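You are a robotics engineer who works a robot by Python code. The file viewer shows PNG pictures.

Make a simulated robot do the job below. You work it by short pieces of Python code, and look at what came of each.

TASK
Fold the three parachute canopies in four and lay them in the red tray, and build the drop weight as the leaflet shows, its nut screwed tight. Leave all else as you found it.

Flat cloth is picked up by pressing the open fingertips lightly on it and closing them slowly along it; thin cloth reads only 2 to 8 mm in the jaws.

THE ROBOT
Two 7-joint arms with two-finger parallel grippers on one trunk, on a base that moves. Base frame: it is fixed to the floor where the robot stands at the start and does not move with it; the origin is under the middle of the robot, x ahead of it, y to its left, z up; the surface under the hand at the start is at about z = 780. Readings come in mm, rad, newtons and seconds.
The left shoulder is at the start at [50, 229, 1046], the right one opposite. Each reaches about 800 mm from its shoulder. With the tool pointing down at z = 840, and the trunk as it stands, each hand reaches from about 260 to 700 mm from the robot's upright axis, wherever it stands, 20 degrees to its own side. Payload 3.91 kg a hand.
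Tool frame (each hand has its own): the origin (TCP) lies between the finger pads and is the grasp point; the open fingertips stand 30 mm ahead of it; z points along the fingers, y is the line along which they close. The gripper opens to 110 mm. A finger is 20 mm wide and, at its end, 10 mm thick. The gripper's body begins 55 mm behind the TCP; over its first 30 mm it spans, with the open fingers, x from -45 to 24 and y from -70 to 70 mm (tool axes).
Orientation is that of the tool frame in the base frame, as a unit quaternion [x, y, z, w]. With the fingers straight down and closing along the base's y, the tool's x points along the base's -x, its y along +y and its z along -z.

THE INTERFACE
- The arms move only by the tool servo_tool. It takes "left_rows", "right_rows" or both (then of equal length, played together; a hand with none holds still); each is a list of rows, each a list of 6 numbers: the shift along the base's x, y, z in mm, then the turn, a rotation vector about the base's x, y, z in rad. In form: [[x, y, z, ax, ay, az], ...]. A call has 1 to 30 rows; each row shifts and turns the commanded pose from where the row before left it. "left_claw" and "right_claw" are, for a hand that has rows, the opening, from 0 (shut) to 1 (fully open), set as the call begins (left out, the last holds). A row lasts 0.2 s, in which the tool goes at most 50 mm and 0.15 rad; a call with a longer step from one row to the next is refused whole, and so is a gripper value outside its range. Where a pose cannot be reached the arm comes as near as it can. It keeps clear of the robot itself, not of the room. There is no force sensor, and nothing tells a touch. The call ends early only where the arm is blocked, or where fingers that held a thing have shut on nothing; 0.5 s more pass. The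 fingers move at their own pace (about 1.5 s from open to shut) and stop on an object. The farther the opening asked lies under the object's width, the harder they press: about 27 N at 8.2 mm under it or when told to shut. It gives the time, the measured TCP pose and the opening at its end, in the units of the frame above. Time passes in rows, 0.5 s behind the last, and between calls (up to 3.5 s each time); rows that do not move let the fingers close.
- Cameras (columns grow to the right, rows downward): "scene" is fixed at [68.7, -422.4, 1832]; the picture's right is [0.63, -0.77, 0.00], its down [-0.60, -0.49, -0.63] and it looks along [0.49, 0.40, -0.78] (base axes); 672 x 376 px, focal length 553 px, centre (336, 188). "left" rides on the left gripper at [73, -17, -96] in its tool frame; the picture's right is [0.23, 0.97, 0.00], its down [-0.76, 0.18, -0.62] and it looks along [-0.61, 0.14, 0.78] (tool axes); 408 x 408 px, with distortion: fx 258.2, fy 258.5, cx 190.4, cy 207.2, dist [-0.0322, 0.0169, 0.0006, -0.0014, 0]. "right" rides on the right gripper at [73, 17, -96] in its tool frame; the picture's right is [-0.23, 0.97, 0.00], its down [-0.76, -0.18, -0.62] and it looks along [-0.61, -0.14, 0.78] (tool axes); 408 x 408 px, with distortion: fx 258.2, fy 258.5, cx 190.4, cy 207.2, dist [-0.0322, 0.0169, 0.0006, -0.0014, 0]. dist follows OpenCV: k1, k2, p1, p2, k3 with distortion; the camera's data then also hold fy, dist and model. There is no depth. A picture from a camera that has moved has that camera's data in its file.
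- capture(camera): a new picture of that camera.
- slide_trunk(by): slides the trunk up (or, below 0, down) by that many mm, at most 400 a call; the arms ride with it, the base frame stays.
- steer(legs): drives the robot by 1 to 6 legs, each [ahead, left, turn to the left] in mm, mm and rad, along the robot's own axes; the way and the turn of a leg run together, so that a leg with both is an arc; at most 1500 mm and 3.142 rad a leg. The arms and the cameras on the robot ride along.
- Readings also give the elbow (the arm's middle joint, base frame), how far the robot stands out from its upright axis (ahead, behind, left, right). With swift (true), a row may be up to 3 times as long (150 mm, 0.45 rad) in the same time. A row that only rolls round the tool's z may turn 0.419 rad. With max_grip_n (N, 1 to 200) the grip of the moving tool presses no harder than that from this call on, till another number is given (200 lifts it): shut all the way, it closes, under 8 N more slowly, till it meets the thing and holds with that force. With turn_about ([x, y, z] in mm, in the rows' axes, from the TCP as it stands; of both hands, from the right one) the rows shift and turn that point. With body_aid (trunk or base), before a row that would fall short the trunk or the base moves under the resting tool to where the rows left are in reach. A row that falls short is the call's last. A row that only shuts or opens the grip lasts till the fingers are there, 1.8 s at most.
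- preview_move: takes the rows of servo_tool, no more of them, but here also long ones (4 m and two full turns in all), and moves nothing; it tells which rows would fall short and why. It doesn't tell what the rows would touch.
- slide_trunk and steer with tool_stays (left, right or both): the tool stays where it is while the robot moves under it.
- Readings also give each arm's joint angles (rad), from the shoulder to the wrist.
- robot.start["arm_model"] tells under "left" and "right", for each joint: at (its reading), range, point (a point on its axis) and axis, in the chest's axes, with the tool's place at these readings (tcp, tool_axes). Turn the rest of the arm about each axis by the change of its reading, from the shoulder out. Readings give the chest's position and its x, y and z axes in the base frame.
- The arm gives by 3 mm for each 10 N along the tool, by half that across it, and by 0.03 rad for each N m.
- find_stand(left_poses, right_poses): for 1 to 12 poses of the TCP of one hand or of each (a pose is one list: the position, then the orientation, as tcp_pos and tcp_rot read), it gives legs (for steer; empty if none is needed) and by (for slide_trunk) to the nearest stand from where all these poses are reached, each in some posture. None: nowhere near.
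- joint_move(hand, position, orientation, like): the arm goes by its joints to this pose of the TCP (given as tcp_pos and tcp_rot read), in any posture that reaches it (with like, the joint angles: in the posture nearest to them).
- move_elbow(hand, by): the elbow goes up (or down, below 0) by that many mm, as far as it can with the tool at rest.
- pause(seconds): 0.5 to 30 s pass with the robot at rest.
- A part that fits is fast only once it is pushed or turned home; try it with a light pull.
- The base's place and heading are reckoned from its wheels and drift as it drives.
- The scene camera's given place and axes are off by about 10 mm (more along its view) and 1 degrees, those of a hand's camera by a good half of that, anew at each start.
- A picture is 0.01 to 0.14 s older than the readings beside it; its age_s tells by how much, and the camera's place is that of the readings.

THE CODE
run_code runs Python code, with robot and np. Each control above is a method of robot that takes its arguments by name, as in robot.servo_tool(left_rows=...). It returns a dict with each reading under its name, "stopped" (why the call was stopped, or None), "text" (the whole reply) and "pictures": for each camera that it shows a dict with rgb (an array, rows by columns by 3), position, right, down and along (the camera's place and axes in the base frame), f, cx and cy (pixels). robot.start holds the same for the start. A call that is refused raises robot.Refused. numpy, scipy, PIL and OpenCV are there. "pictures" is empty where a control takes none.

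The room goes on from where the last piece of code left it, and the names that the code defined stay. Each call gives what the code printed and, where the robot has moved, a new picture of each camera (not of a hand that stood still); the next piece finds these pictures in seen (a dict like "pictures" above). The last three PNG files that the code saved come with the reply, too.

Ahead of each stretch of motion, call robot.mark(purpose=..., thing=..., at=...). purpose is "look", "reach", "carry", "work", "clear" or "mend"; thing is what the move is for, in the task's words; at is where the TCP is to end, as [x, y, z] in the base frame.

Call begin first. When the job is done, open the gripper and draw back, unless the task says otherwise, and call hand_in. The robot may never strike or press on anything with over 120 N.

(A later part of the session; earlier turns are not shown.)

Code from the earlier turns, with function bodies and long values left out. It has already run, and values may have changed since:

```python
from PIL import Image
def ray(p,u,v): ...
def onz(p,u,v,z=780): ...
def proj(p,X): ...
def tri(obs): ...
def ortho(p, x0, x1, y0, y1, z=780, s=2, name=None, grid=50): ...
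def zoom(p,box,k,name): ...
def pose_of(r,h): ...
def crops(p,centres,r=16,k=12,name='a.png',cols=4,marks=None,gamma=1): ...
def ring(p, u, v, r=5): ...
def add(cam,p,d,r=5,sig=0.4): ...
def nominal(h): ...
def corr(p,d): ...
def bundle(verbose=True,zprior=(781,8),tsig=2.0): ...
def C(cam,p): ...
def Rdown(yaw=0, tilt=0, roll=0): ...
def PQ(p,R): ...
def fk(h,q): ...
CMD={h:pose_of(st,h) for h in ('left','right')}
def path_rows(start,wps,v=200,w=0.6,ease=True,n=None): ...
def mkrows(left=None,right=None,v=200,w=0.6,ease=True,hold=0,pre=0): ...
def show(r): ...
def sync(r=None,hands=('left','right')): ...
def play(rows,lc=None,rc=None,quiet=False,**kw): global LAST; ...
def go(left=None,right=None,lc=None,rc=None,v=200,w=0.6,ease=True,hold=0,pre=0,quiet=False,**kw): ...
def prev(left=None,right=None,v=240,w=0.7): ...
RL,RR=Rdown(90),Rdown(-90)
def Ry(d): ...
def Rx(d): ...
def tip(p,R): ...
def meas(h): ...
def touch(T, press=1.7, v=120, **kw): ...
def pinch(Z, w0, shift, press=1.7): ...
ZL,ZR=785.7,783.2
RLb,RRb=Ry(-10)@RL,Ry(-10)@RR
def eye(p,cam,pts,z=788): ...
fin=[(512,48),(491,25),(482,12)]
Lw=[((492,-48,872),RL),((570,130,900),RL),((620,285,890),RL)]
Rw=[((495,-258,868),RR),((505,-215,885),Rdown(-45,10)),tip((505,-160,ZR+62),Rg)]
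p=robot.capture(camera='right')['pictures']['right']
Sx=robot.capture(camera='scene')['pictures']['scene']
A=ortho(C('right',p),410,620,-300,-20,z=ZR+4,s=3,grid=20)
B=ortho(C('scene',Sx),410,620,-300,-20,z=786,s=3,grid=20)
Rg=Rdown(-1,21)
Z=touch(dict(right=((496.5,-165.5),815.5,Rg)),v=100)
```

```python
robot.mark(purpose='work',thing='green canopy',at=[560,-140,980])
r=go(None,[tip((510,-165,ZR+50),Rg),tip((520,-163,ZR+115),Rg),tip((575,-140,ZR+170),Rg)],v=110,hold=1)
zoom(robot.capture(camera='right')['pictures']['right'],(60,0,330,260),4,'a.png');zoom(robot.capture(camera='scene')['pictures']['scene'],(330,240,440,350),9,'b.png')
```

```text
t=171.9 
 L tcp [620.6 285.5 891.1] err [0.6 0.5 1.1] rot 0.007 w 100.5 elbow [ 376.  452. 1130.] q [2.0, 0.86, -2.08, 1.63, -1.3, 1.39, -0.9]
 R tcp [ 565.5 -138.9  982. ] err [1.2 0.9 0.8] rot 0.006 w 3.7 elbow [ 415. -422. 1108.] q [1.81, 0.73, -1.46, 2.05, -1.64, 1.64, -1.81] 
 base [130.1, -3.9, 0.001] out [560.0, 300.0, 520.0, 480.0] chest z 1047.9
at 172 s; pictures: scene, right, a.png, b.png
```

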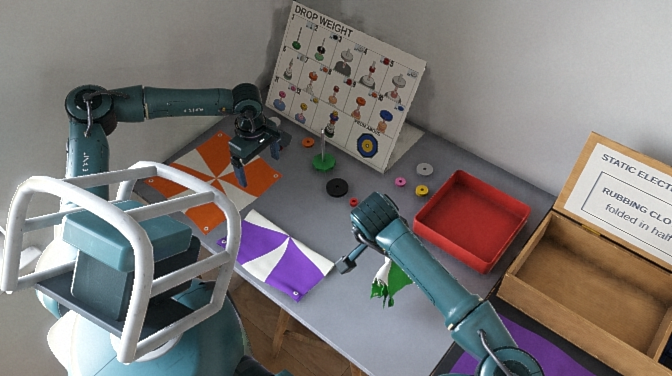

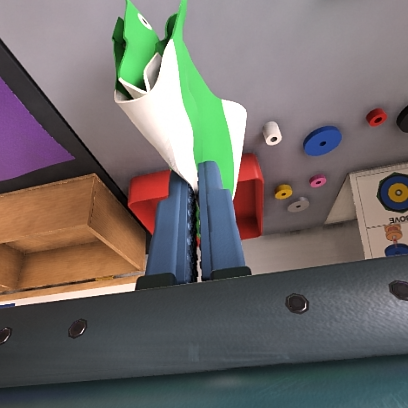

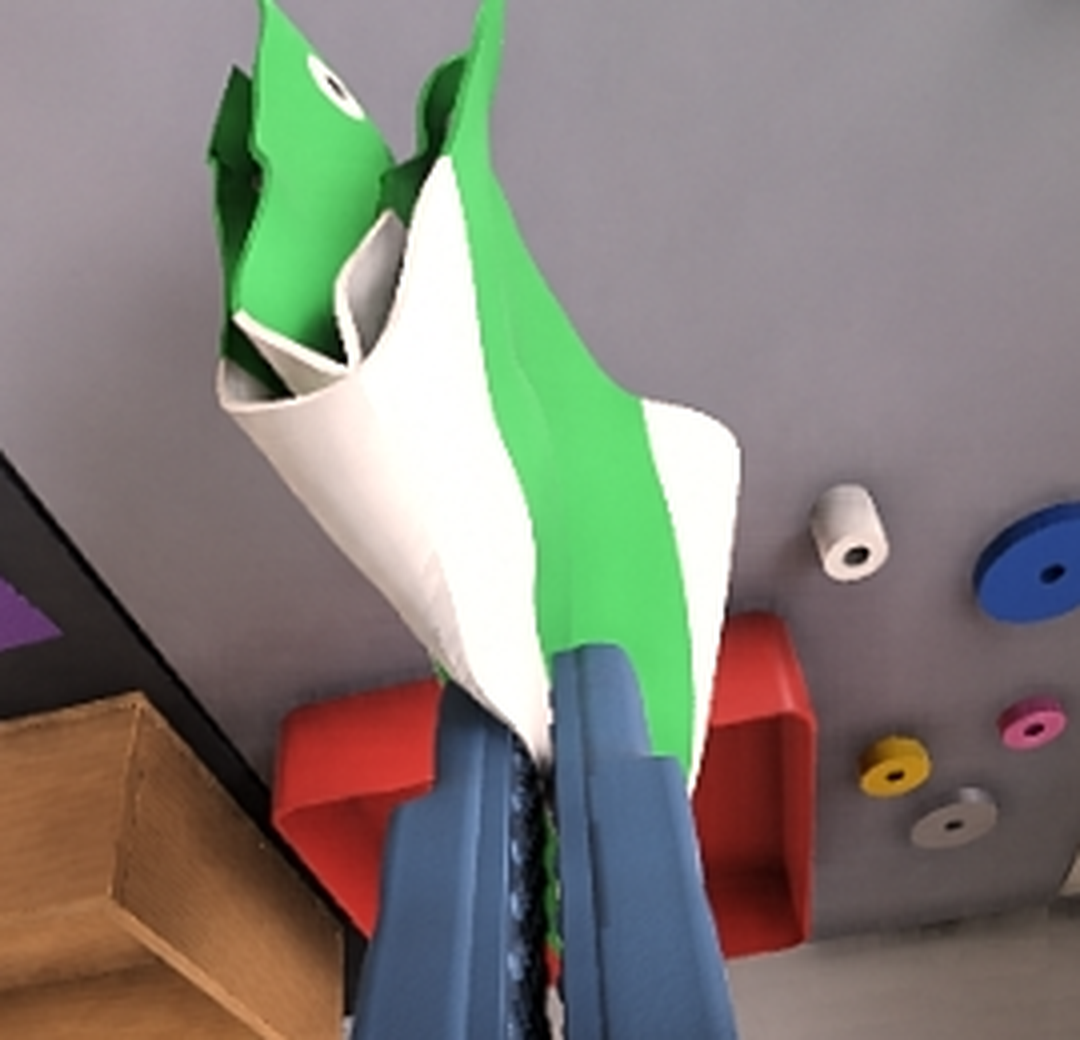

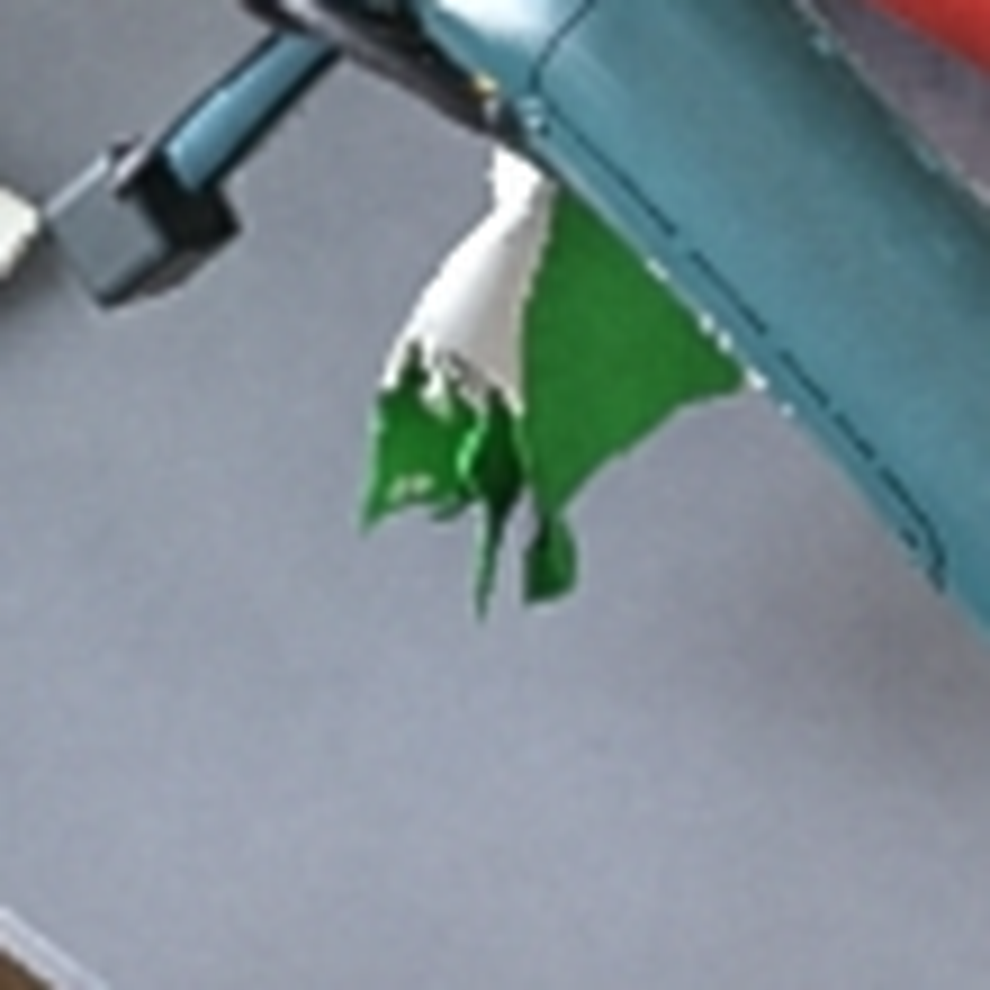

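```python
def lay(xc,y_end,h_end,stop=False):
    t=max(21,np.degrees(np.arcsin((xc-762)/220)))
    Rw=[tip((700,-90,ZR+178),Rdown(-1,23)),tip((xc-35,-62,ZR+172),Rdown(0,t+2)),tip((xc-2,-52,ZR+152),Rdown(0,t+4)),tip((xc,-100,ZR+112),Rdown(0,t+2)),tip((xc,-145,ZR+80),Rdown(0,t+1)),
        tip((xc,y_end+34,ZR+max(55,h_end+28)),Rdown(0,t)),tip((xc,y_end+11,ZR+h_end+14),Rx(4)@Rdown(0,t)),tip((xc,y_end,ZR+h_end),Rx(8)@Rdown(0,t))]
    r=prev(None,Rw); assert 'every row' in r['text']
    go(None,Rw[:3],v=170,quiet=True); return go(None,Rw[3:],v=85)
robot.mark(purpose='carry',thing='green canopy',at=[838,-226,826])
r=lay(850,-224,16)
zoom(robot.capture(camera='right')['pictures']['right'],(70,0,408,280),3,'a.png')
zoom(robot.capture(camera='scene')['pictures']['scene'],(400,150,550,290),7,'b.png')
```

```text
every row is in reach
t=178.8 
 L tcp [620.5 285.6 891. ] err [0.5 0.6 1. ] rot 0.007 w 100.5 elbow [ 375.  452. 1128.] q [2.01, 0.86, -2.08, 1.62, -1.3, 1.4, -0.9]
 R tcp [ 838.8 -226.7  827.4] err [0.8 1.1 1. ] rot 0.007 w 3.7 elbow [ 472. -325. 1016.] q [1.46, 0.38, -1.48, 0.7, -1.68, 1.09, -2.79] 
 base [130.1, -3.8, 0.001] out [730.0, 300.0, 520.0, 390.0] chest z 1045.9
at 179 s; pictures: scene, right, a.png, b.png
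```

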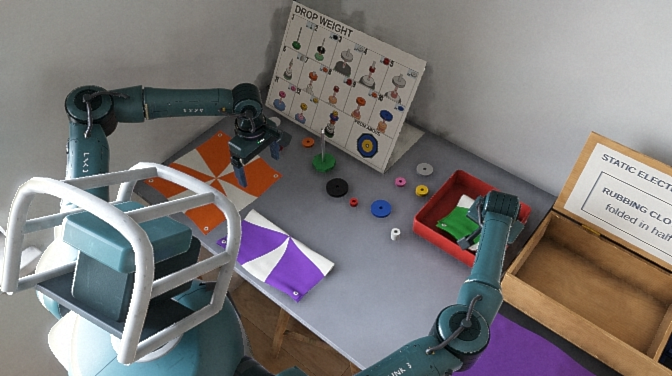

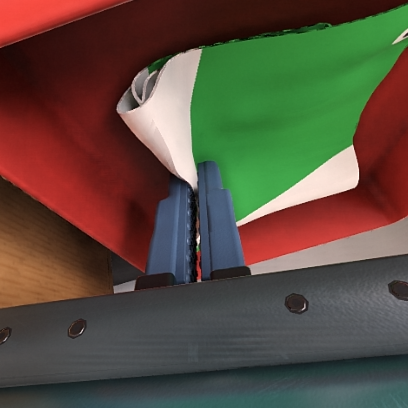

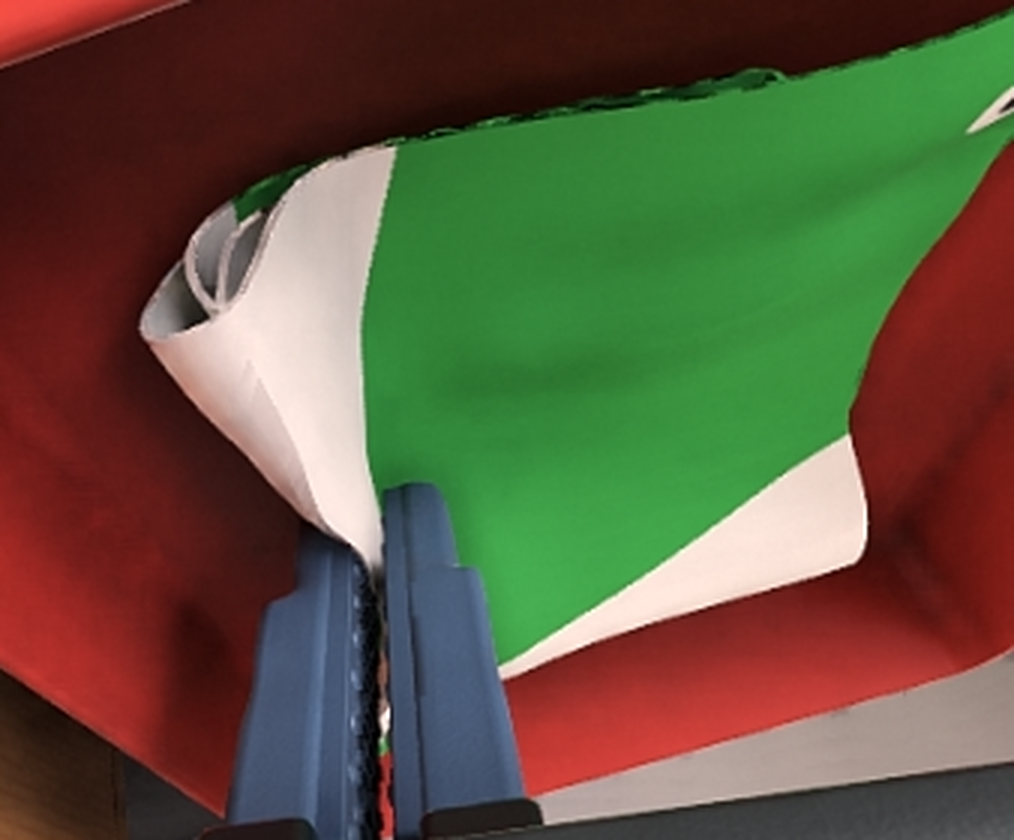

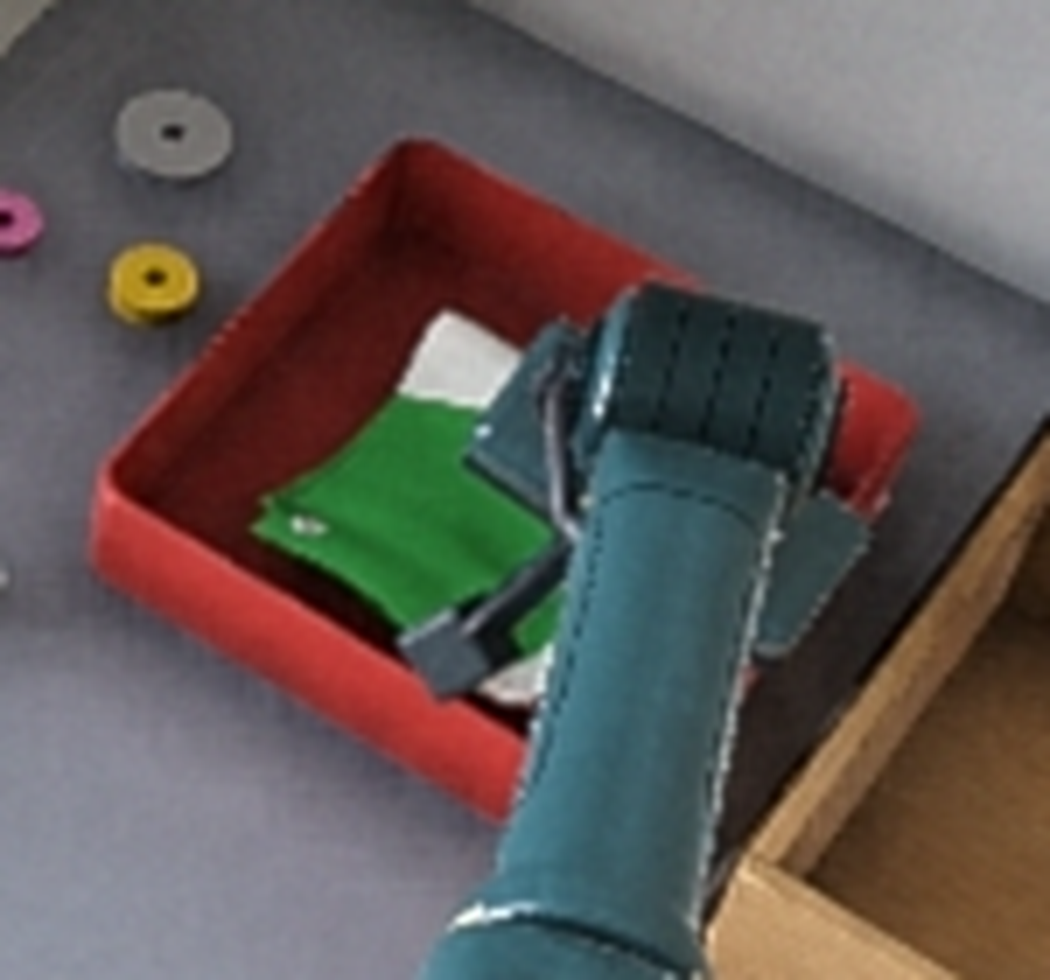

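```python
robot.mark(purpose='clear',thing='green canopy',at=[800,-185,905])
p0,R_=CMD['right']
r=go(None,[(p0+[0,2,0],R_)],rc=40,v=30,hold=1,quiet=True)
r=go(None,[(p0+[-12,4,42],R_),tip((815,-185,ZR+105),Rdown(0,20))],v=130,quiet=True)
P20=robot.capture(camera='right')['pictures']['right']
robot.mark(purpose='reach',thing='purple canopy',at=[497,135,873])
Rg=Rdown(0,21)
Rw=[((640,-30,920),Rg),tip((508,132,ZR+62),Rg)]
r=prev(None,Rw)
zoom(P20,(0,0,408,300),3,'a.png')
A=ortho(C('right',P20),740,970,-280,-60,z=796,s=4,grid=20,name='b.png')
```

```text
every row is in reach
at 181 s; pictures: scene, right, a.png, b.png
```

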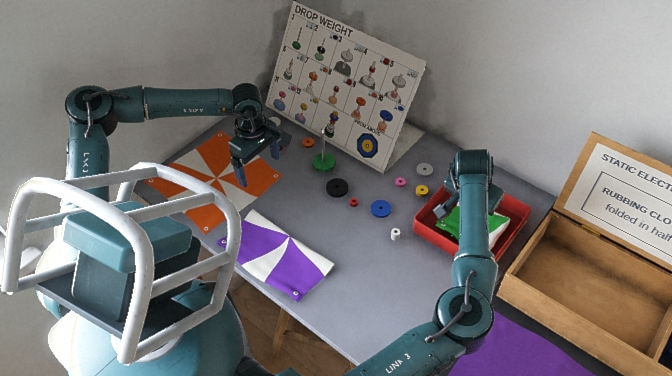

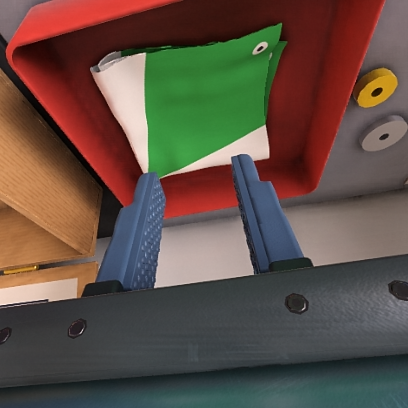

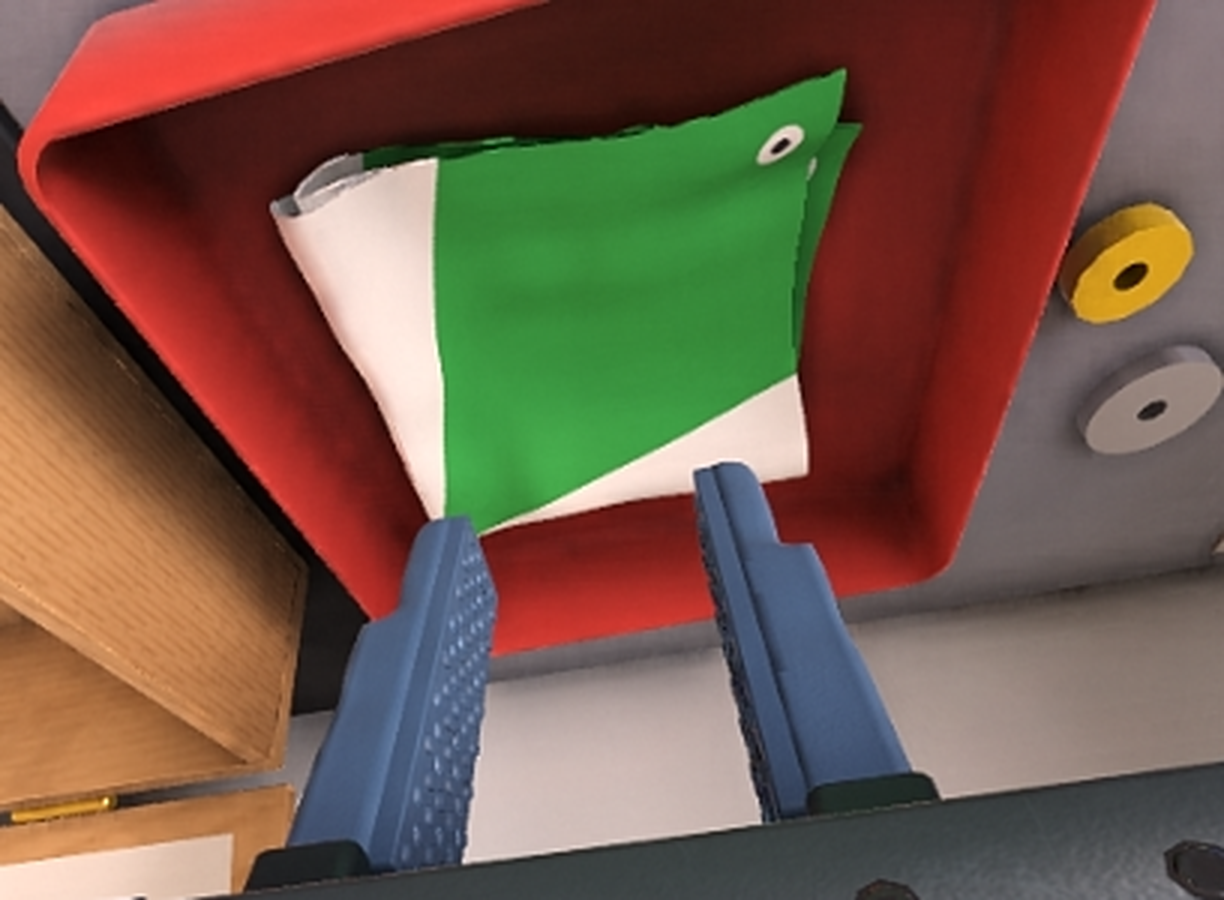

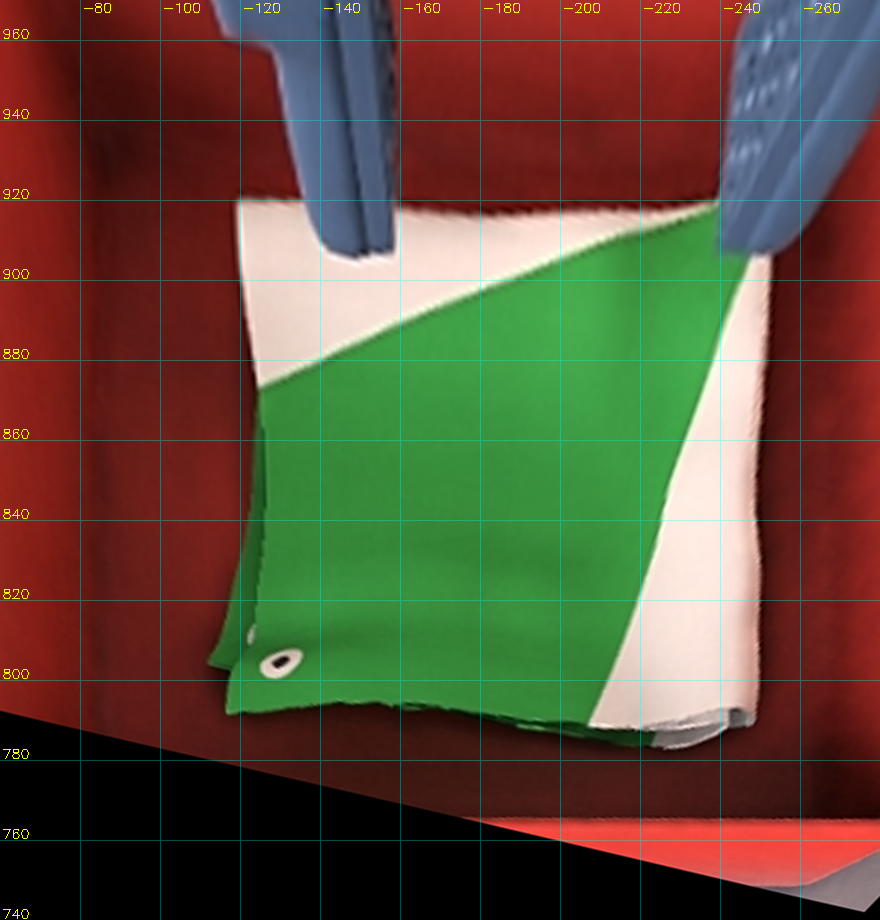

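```python
robot.mark(purpose='reach',thing='purple canopy',at=[497,135,873])
r=go(None,Rw,rc=52,v=220)
p=robot.capture(camera='right')['pictures']['right'];Sx=robot.capture(camera='scene')['pictures']['scene']
A=ortho(C('right',p),410,620,-5,275,z=ZR+3,s=3,grid=20);B=ortho(C('scene',seen['scene']),410,620,-5,275,z=786,s=3,grid=20)
Image.fromarray(np.hstack([A,B])).save('a.png')
zoom(Sx,(400,150,550,290),7,'b.png')
```

```text
t=184.0 
 L tcp [620.6 285.5 891. ] err [0.6 0.5 1. ] rot 0.007 w 100.5 elbow [ 375.  452. 1128.] q [2.01, 0.86, -2.08, 1.62, -1.3, 1.4, -0.9]
 R tcp [498.2 133.5 873.5] err [1.  1.5 0.3] rot 0.003 w 51.9 elbow [ 480. -162. 1068.] q [1.65, -0.15, -1.61, 1.65, -1.86, 1.6, -1.33] 
 base [130.1, -3.9, 0.001] out [560.0, 300.0, 520.0, 300.0] chest z 1045.9
at 184 s; pictures: scene, right, a.png, b.png
```

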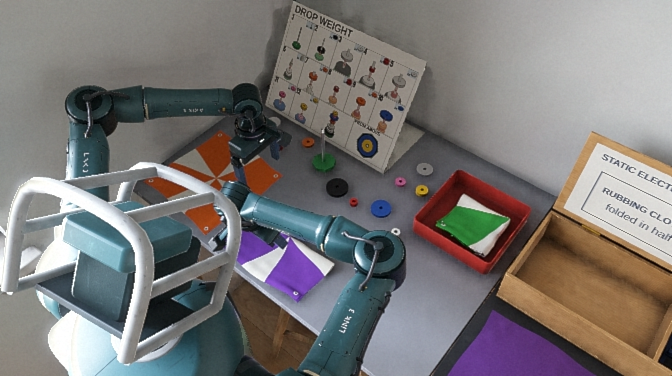

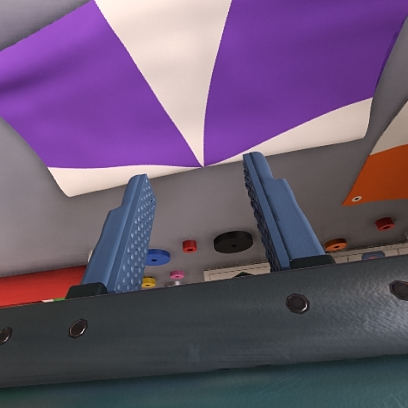

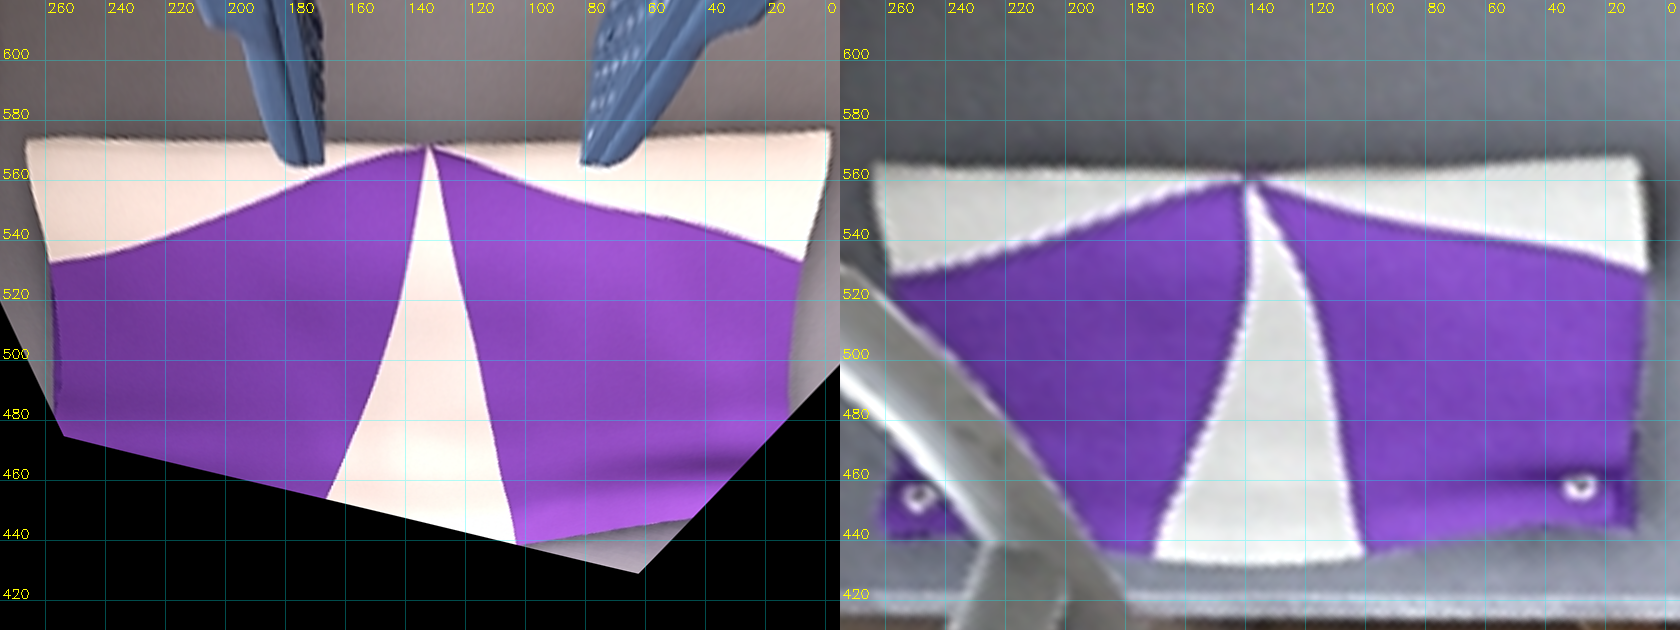

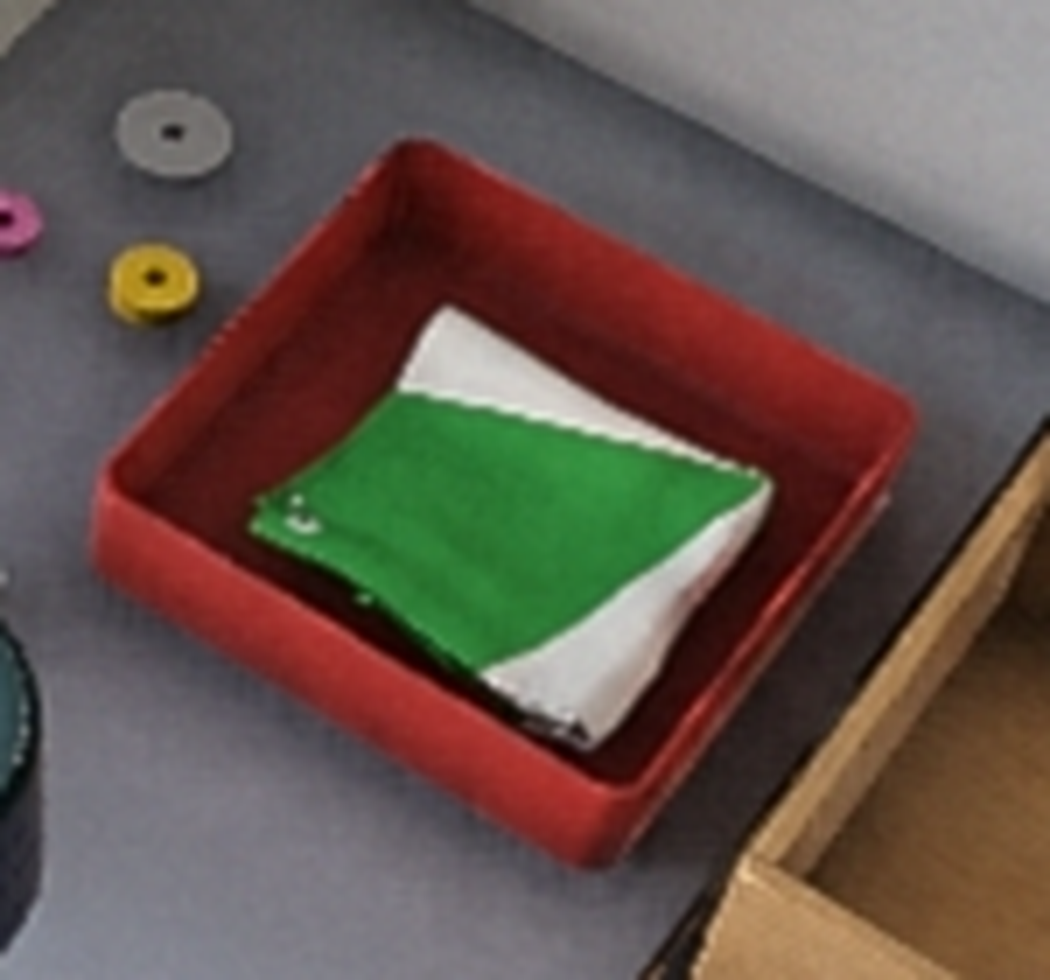

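```python
def zg(p,box,k,name,g=0.6):
    a=(np.clip(p['rgb']/255.,0,1)**g*255).astype(np.uint8); im=Image.fromarray(a).crop(box); im.resize((im.width*k,im.height*k),Image.LANCZOS).save(name)
zg(P20,(85,10,300,90),8,'a.png'); zg(Sx,(430,210,490,260),20,'b.png')
print(onz(C('scene',Sx),451.3,235,790))
```

```text
[ 794.8 -155.7  790. ]
at 184 s; pictures: a.png, b.png
```

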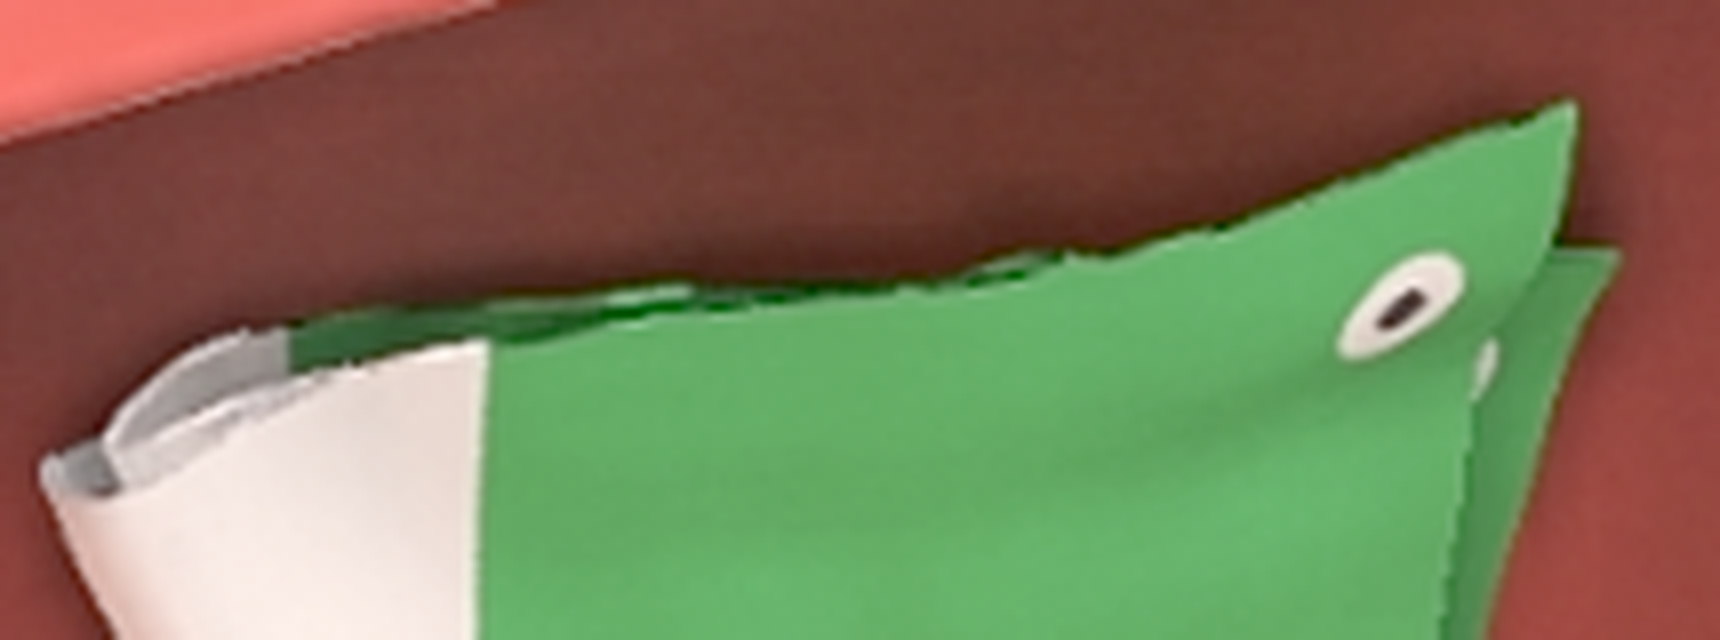

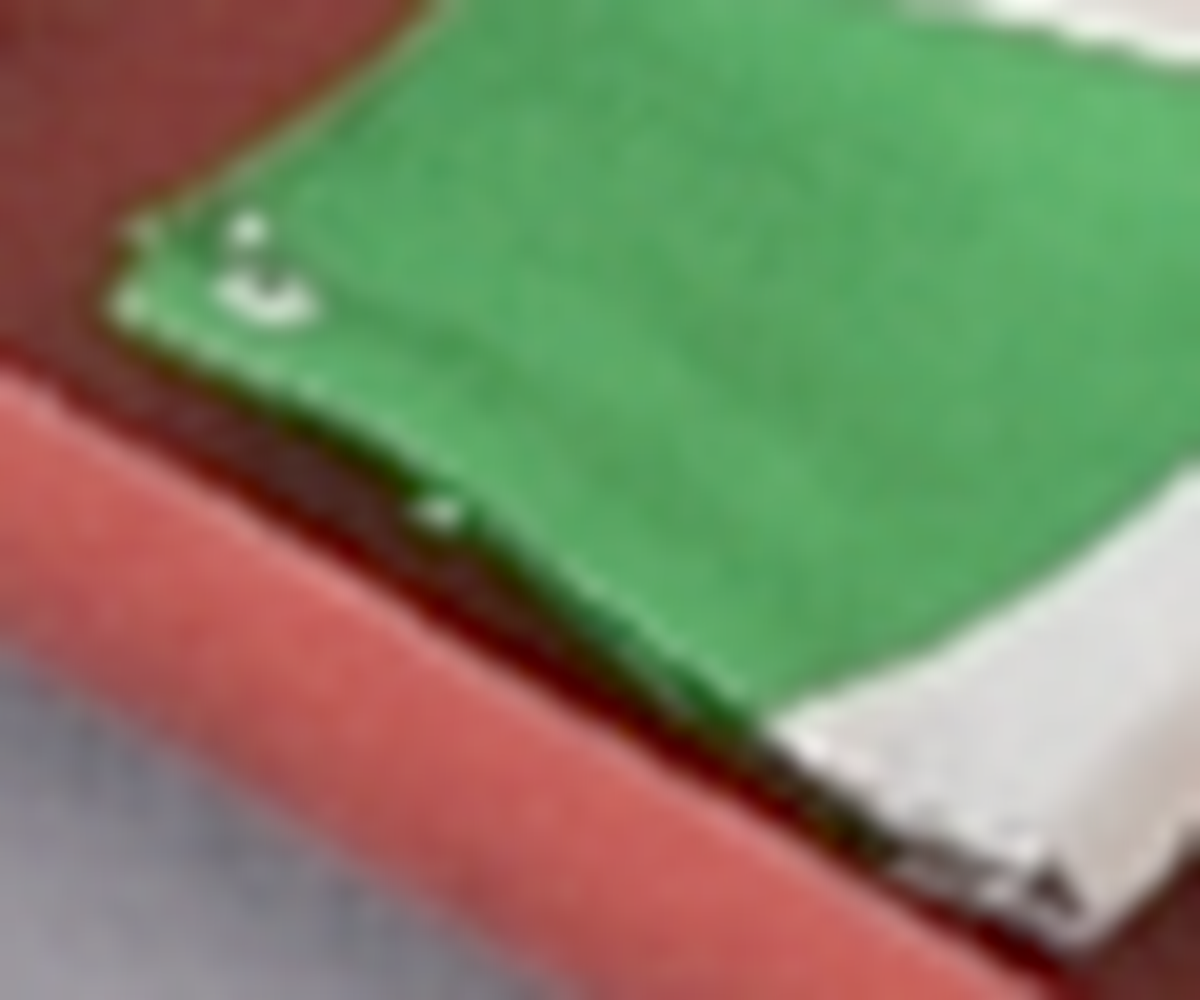

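```python
robot.mark(purpose='reach',thing='purple canopy',at=[497,138,814])
Z=touch(dict(right=((496,137.5),815.2,Rg)),v=100)
r=pinch(Z,52,dict(right=(0,0)))
zoom(robot.capture(camera='right')['pictures']['right'],(0,0,408,280),3,'a.png')
```

```text
touch {'right': (813.2, np.float64(2.3))}
t=189.1 
 L tcp [620.5 285.6 891.1] err [0.5 0.6 1.1] rot 0.007 w 100.5 elbow [ 375.  452. 1128.] q [2.01, 0.86, -2.08, 1.62, -1.3, 1.4, -0.9]
 R tcp [496.6 139.5 815.8] err [0.6 2.  1.1] rot 0.003 w 7.5 elbow [ 479. -153. 1039.] q [1.56, -0.18, -1.73, 1.62, -1.95, 1.52, -1.29] 
 base [130.1, -3.9, 0.003] out [560.0, 300.0, 520.0, 300.0] chest z 1045.9
at 189 s; pictures: scene, right, a.png
```

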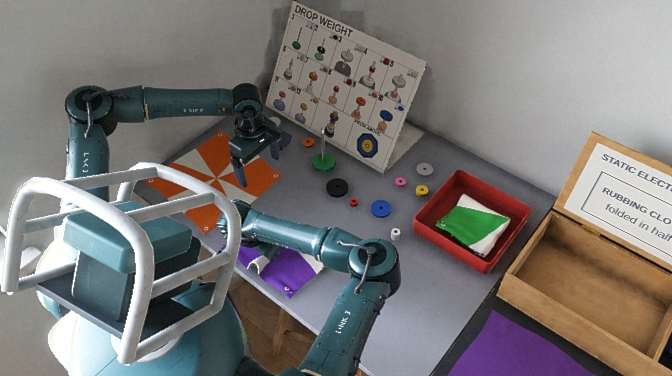

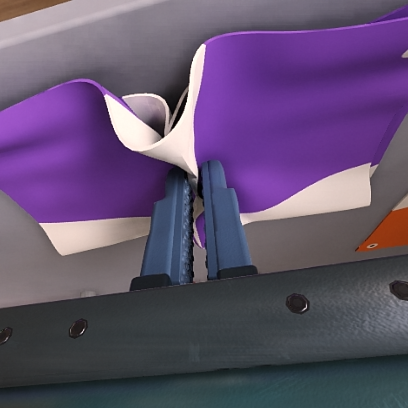

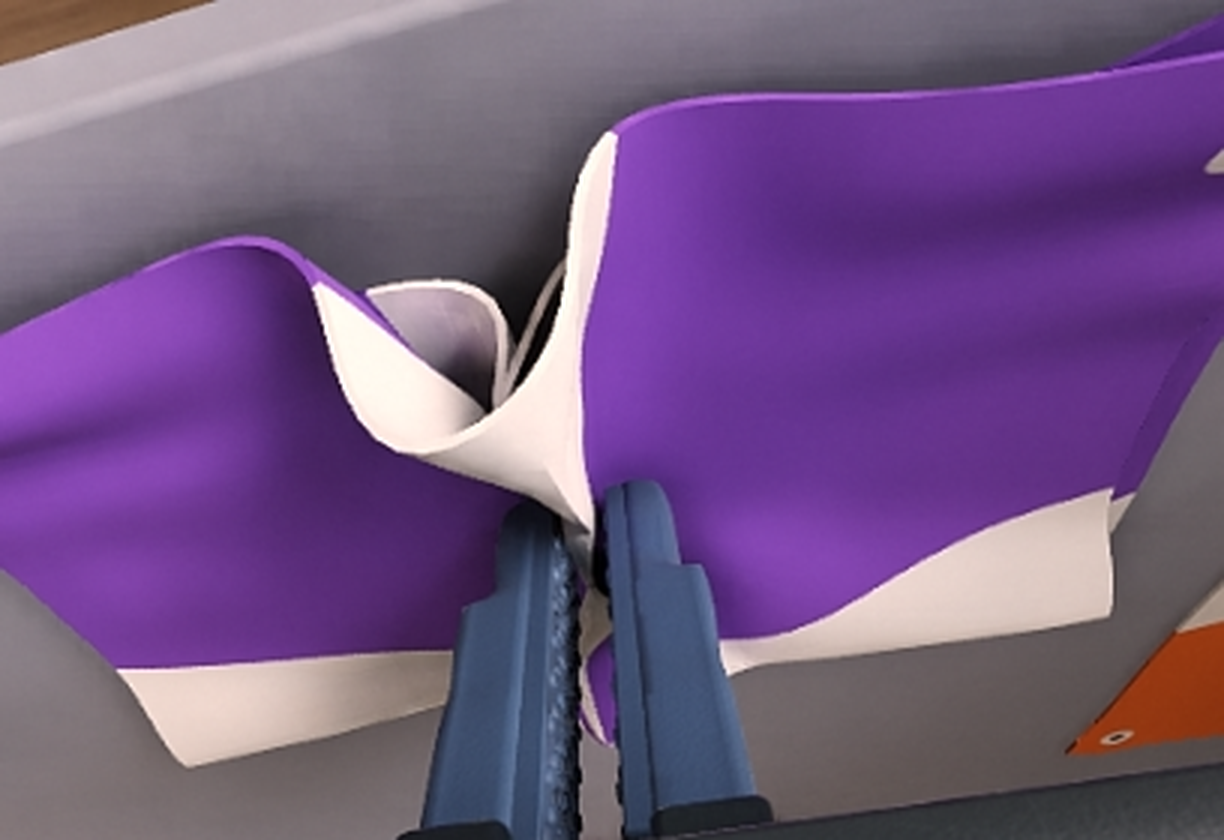

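```python
robot.mark(purpose='work',thing='purple canopy',at=[590,20,990])
r=go(None,[tip((510,138,ZR+50),Rg),tip((520,130,ZR+115),Rg),tip((545,90,ZR+165),Rg),tip((600,20,ZR+178),Rg)],v=120,hold=1)
zoom(robot.capture(camera='right')['pictures']['right'],(60,0,330,260),4,'a.png');zoom(robot.capture(camera='scene')['pictures']['scene'],(290,200,400,310),9,'b.png')
```

```text
t=192.3 
 L tcp [620.5 285.7 891. ] err [0.5 0.7 1. ] rot 0.007 w 100.5 elbow [ 375.  453. 1128.] q [2.01, 0.86, -2.08, 1.62, -1.3, 1.4, -0.9]
 R tcp [589.6  21.2 989.9] err [0.4 1.2 0.7] rot 0.005 w 7.3 elbow [ 477. -271. 1118.] q [1.8, 0.2, -1.44, 1.65, -1.7, 1.68, -1.7] 
 base [130.1, -3.8, 0.003] out [560.0, 300.0, 530.0, 330.0] chest z 1045.9
at 193 s; pictures: scene, right, a.png, b.png
```

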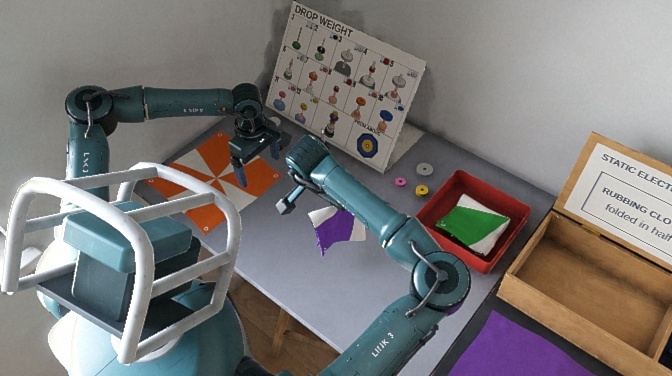

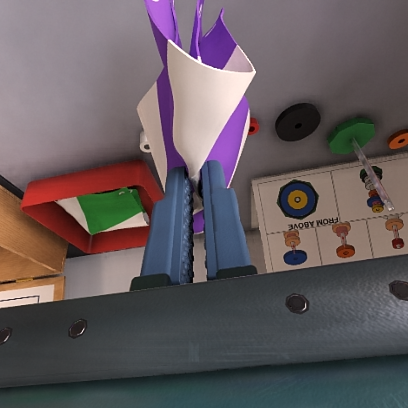

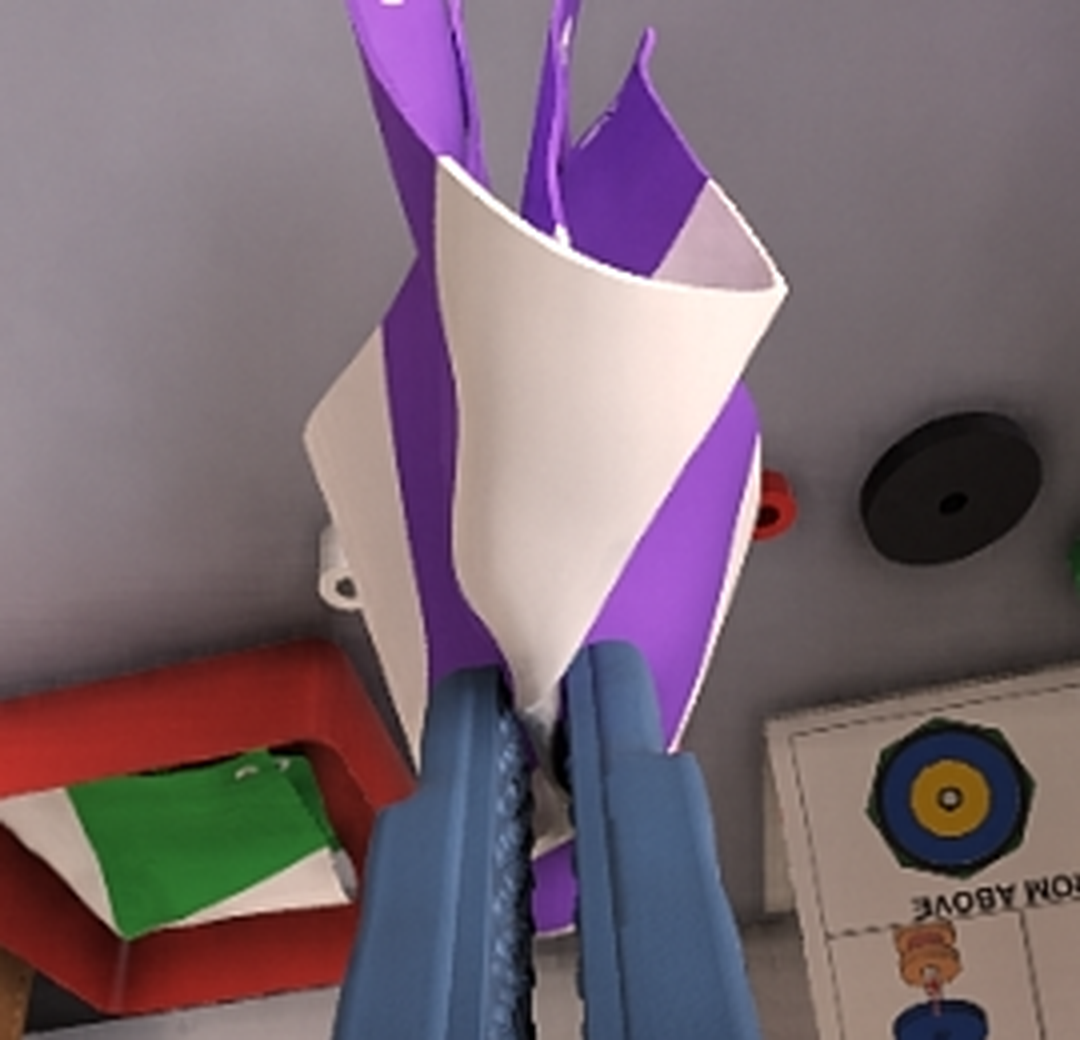

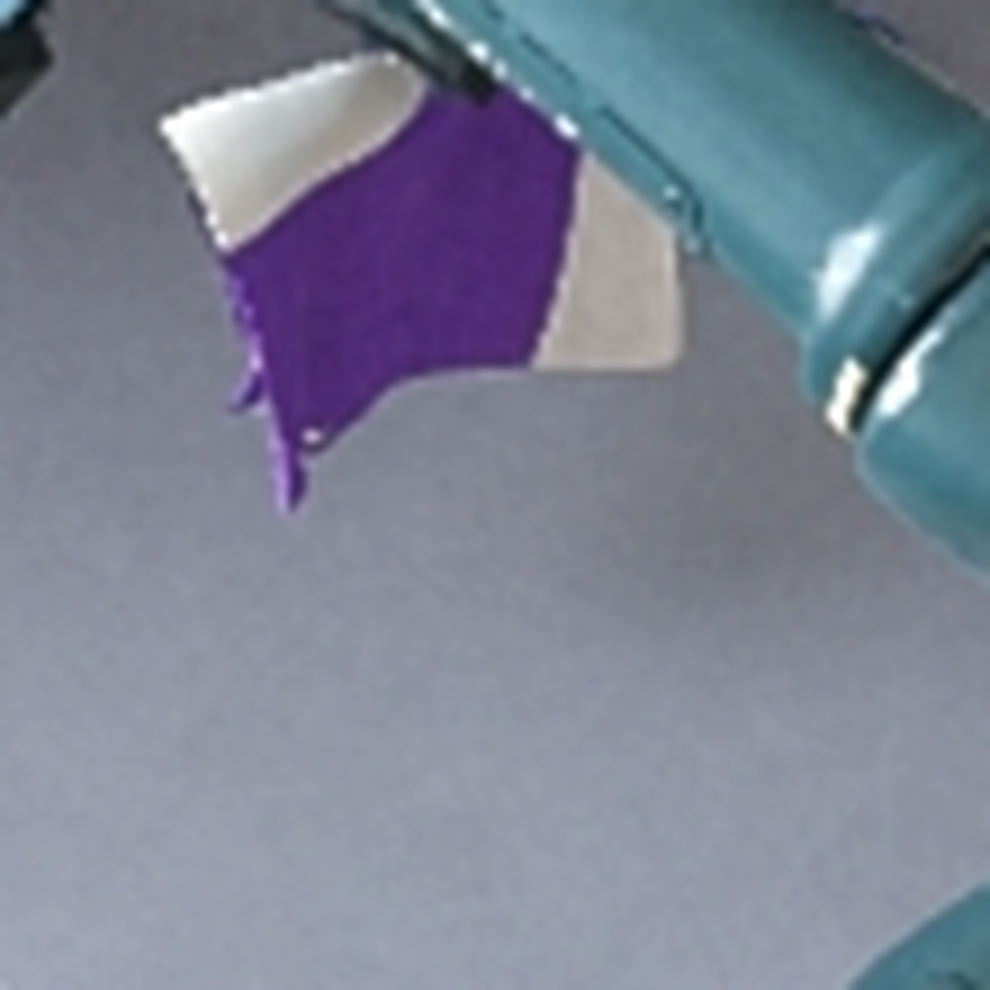

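```python
def lay(xc,y_end,h_end,first):
    t=max(21,np.degrees(np.arcsin((xc-762)/220)))
    Rw=[tip(first,Rdown(-1,23)),tip((xc-40,-50,ZR+172),Rdown(0,t+2)),tip((xc-2,-52,ZR+152),Rdown(0,t+4)),tip((xc,-100,ZR+114),Rdown(0,t+2)),tip((xc,-145,ZR+86),Rdown(0,t+1)),
        tip((xc,y_end+26,ZR+max(68,h_end+32)),Rdown(0,t)),tip((xc,y_end+7,ZR+h_end+17),Rx(4)@Rdown(0,t)),tip((xc,y_end,ZR+h_end),Rx(8)@Rdown(0,t))]
    r=prev(None,Rw); assert 'every row' in r['text']
    go(None,Rw[:3],v=170,quiet=True); return go(None,Rw[3:],v=85)
robot.mark(purpose='carry',thing='purple canopy',at=[838,-210,838])
r=lay(850,-207,27,(700,-25,ZR+178))
zoom(robot.capture(camera='right')['pictures']['right'],(70,0,408,280),3,'a.png')
zoom(robot.capture(camera='scene')['pictures']['scene'],(400,150,550,290),7,'b.png')
```

```text
every row is in reach
t=198.5 
 L tcp [620.5 285.6 891. ] err [0.5 0.6 1. ] rot 0.007 w 100.5 elbow [ 375.  452. 1128.] q [2.01, 0.86, -2.08, 1.62, -1.3, 1.4, -0.9]
 R tcp [ 838.4 -209.4  838. ] err [0.4 1.4 0.6] rot 0.003 w 7.3 elbow [ 474. -319. 1018.] q [1.47, 0.36, -1.45, 0.72, -1.72, 1.12, -2.75] 
 base [130.1, -3.9, 0.003] out [730.0, 300.0, 520.0, 380.0] chest z 1045.9
at 199 s; pictures: scene, right, a.png, b.png
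```

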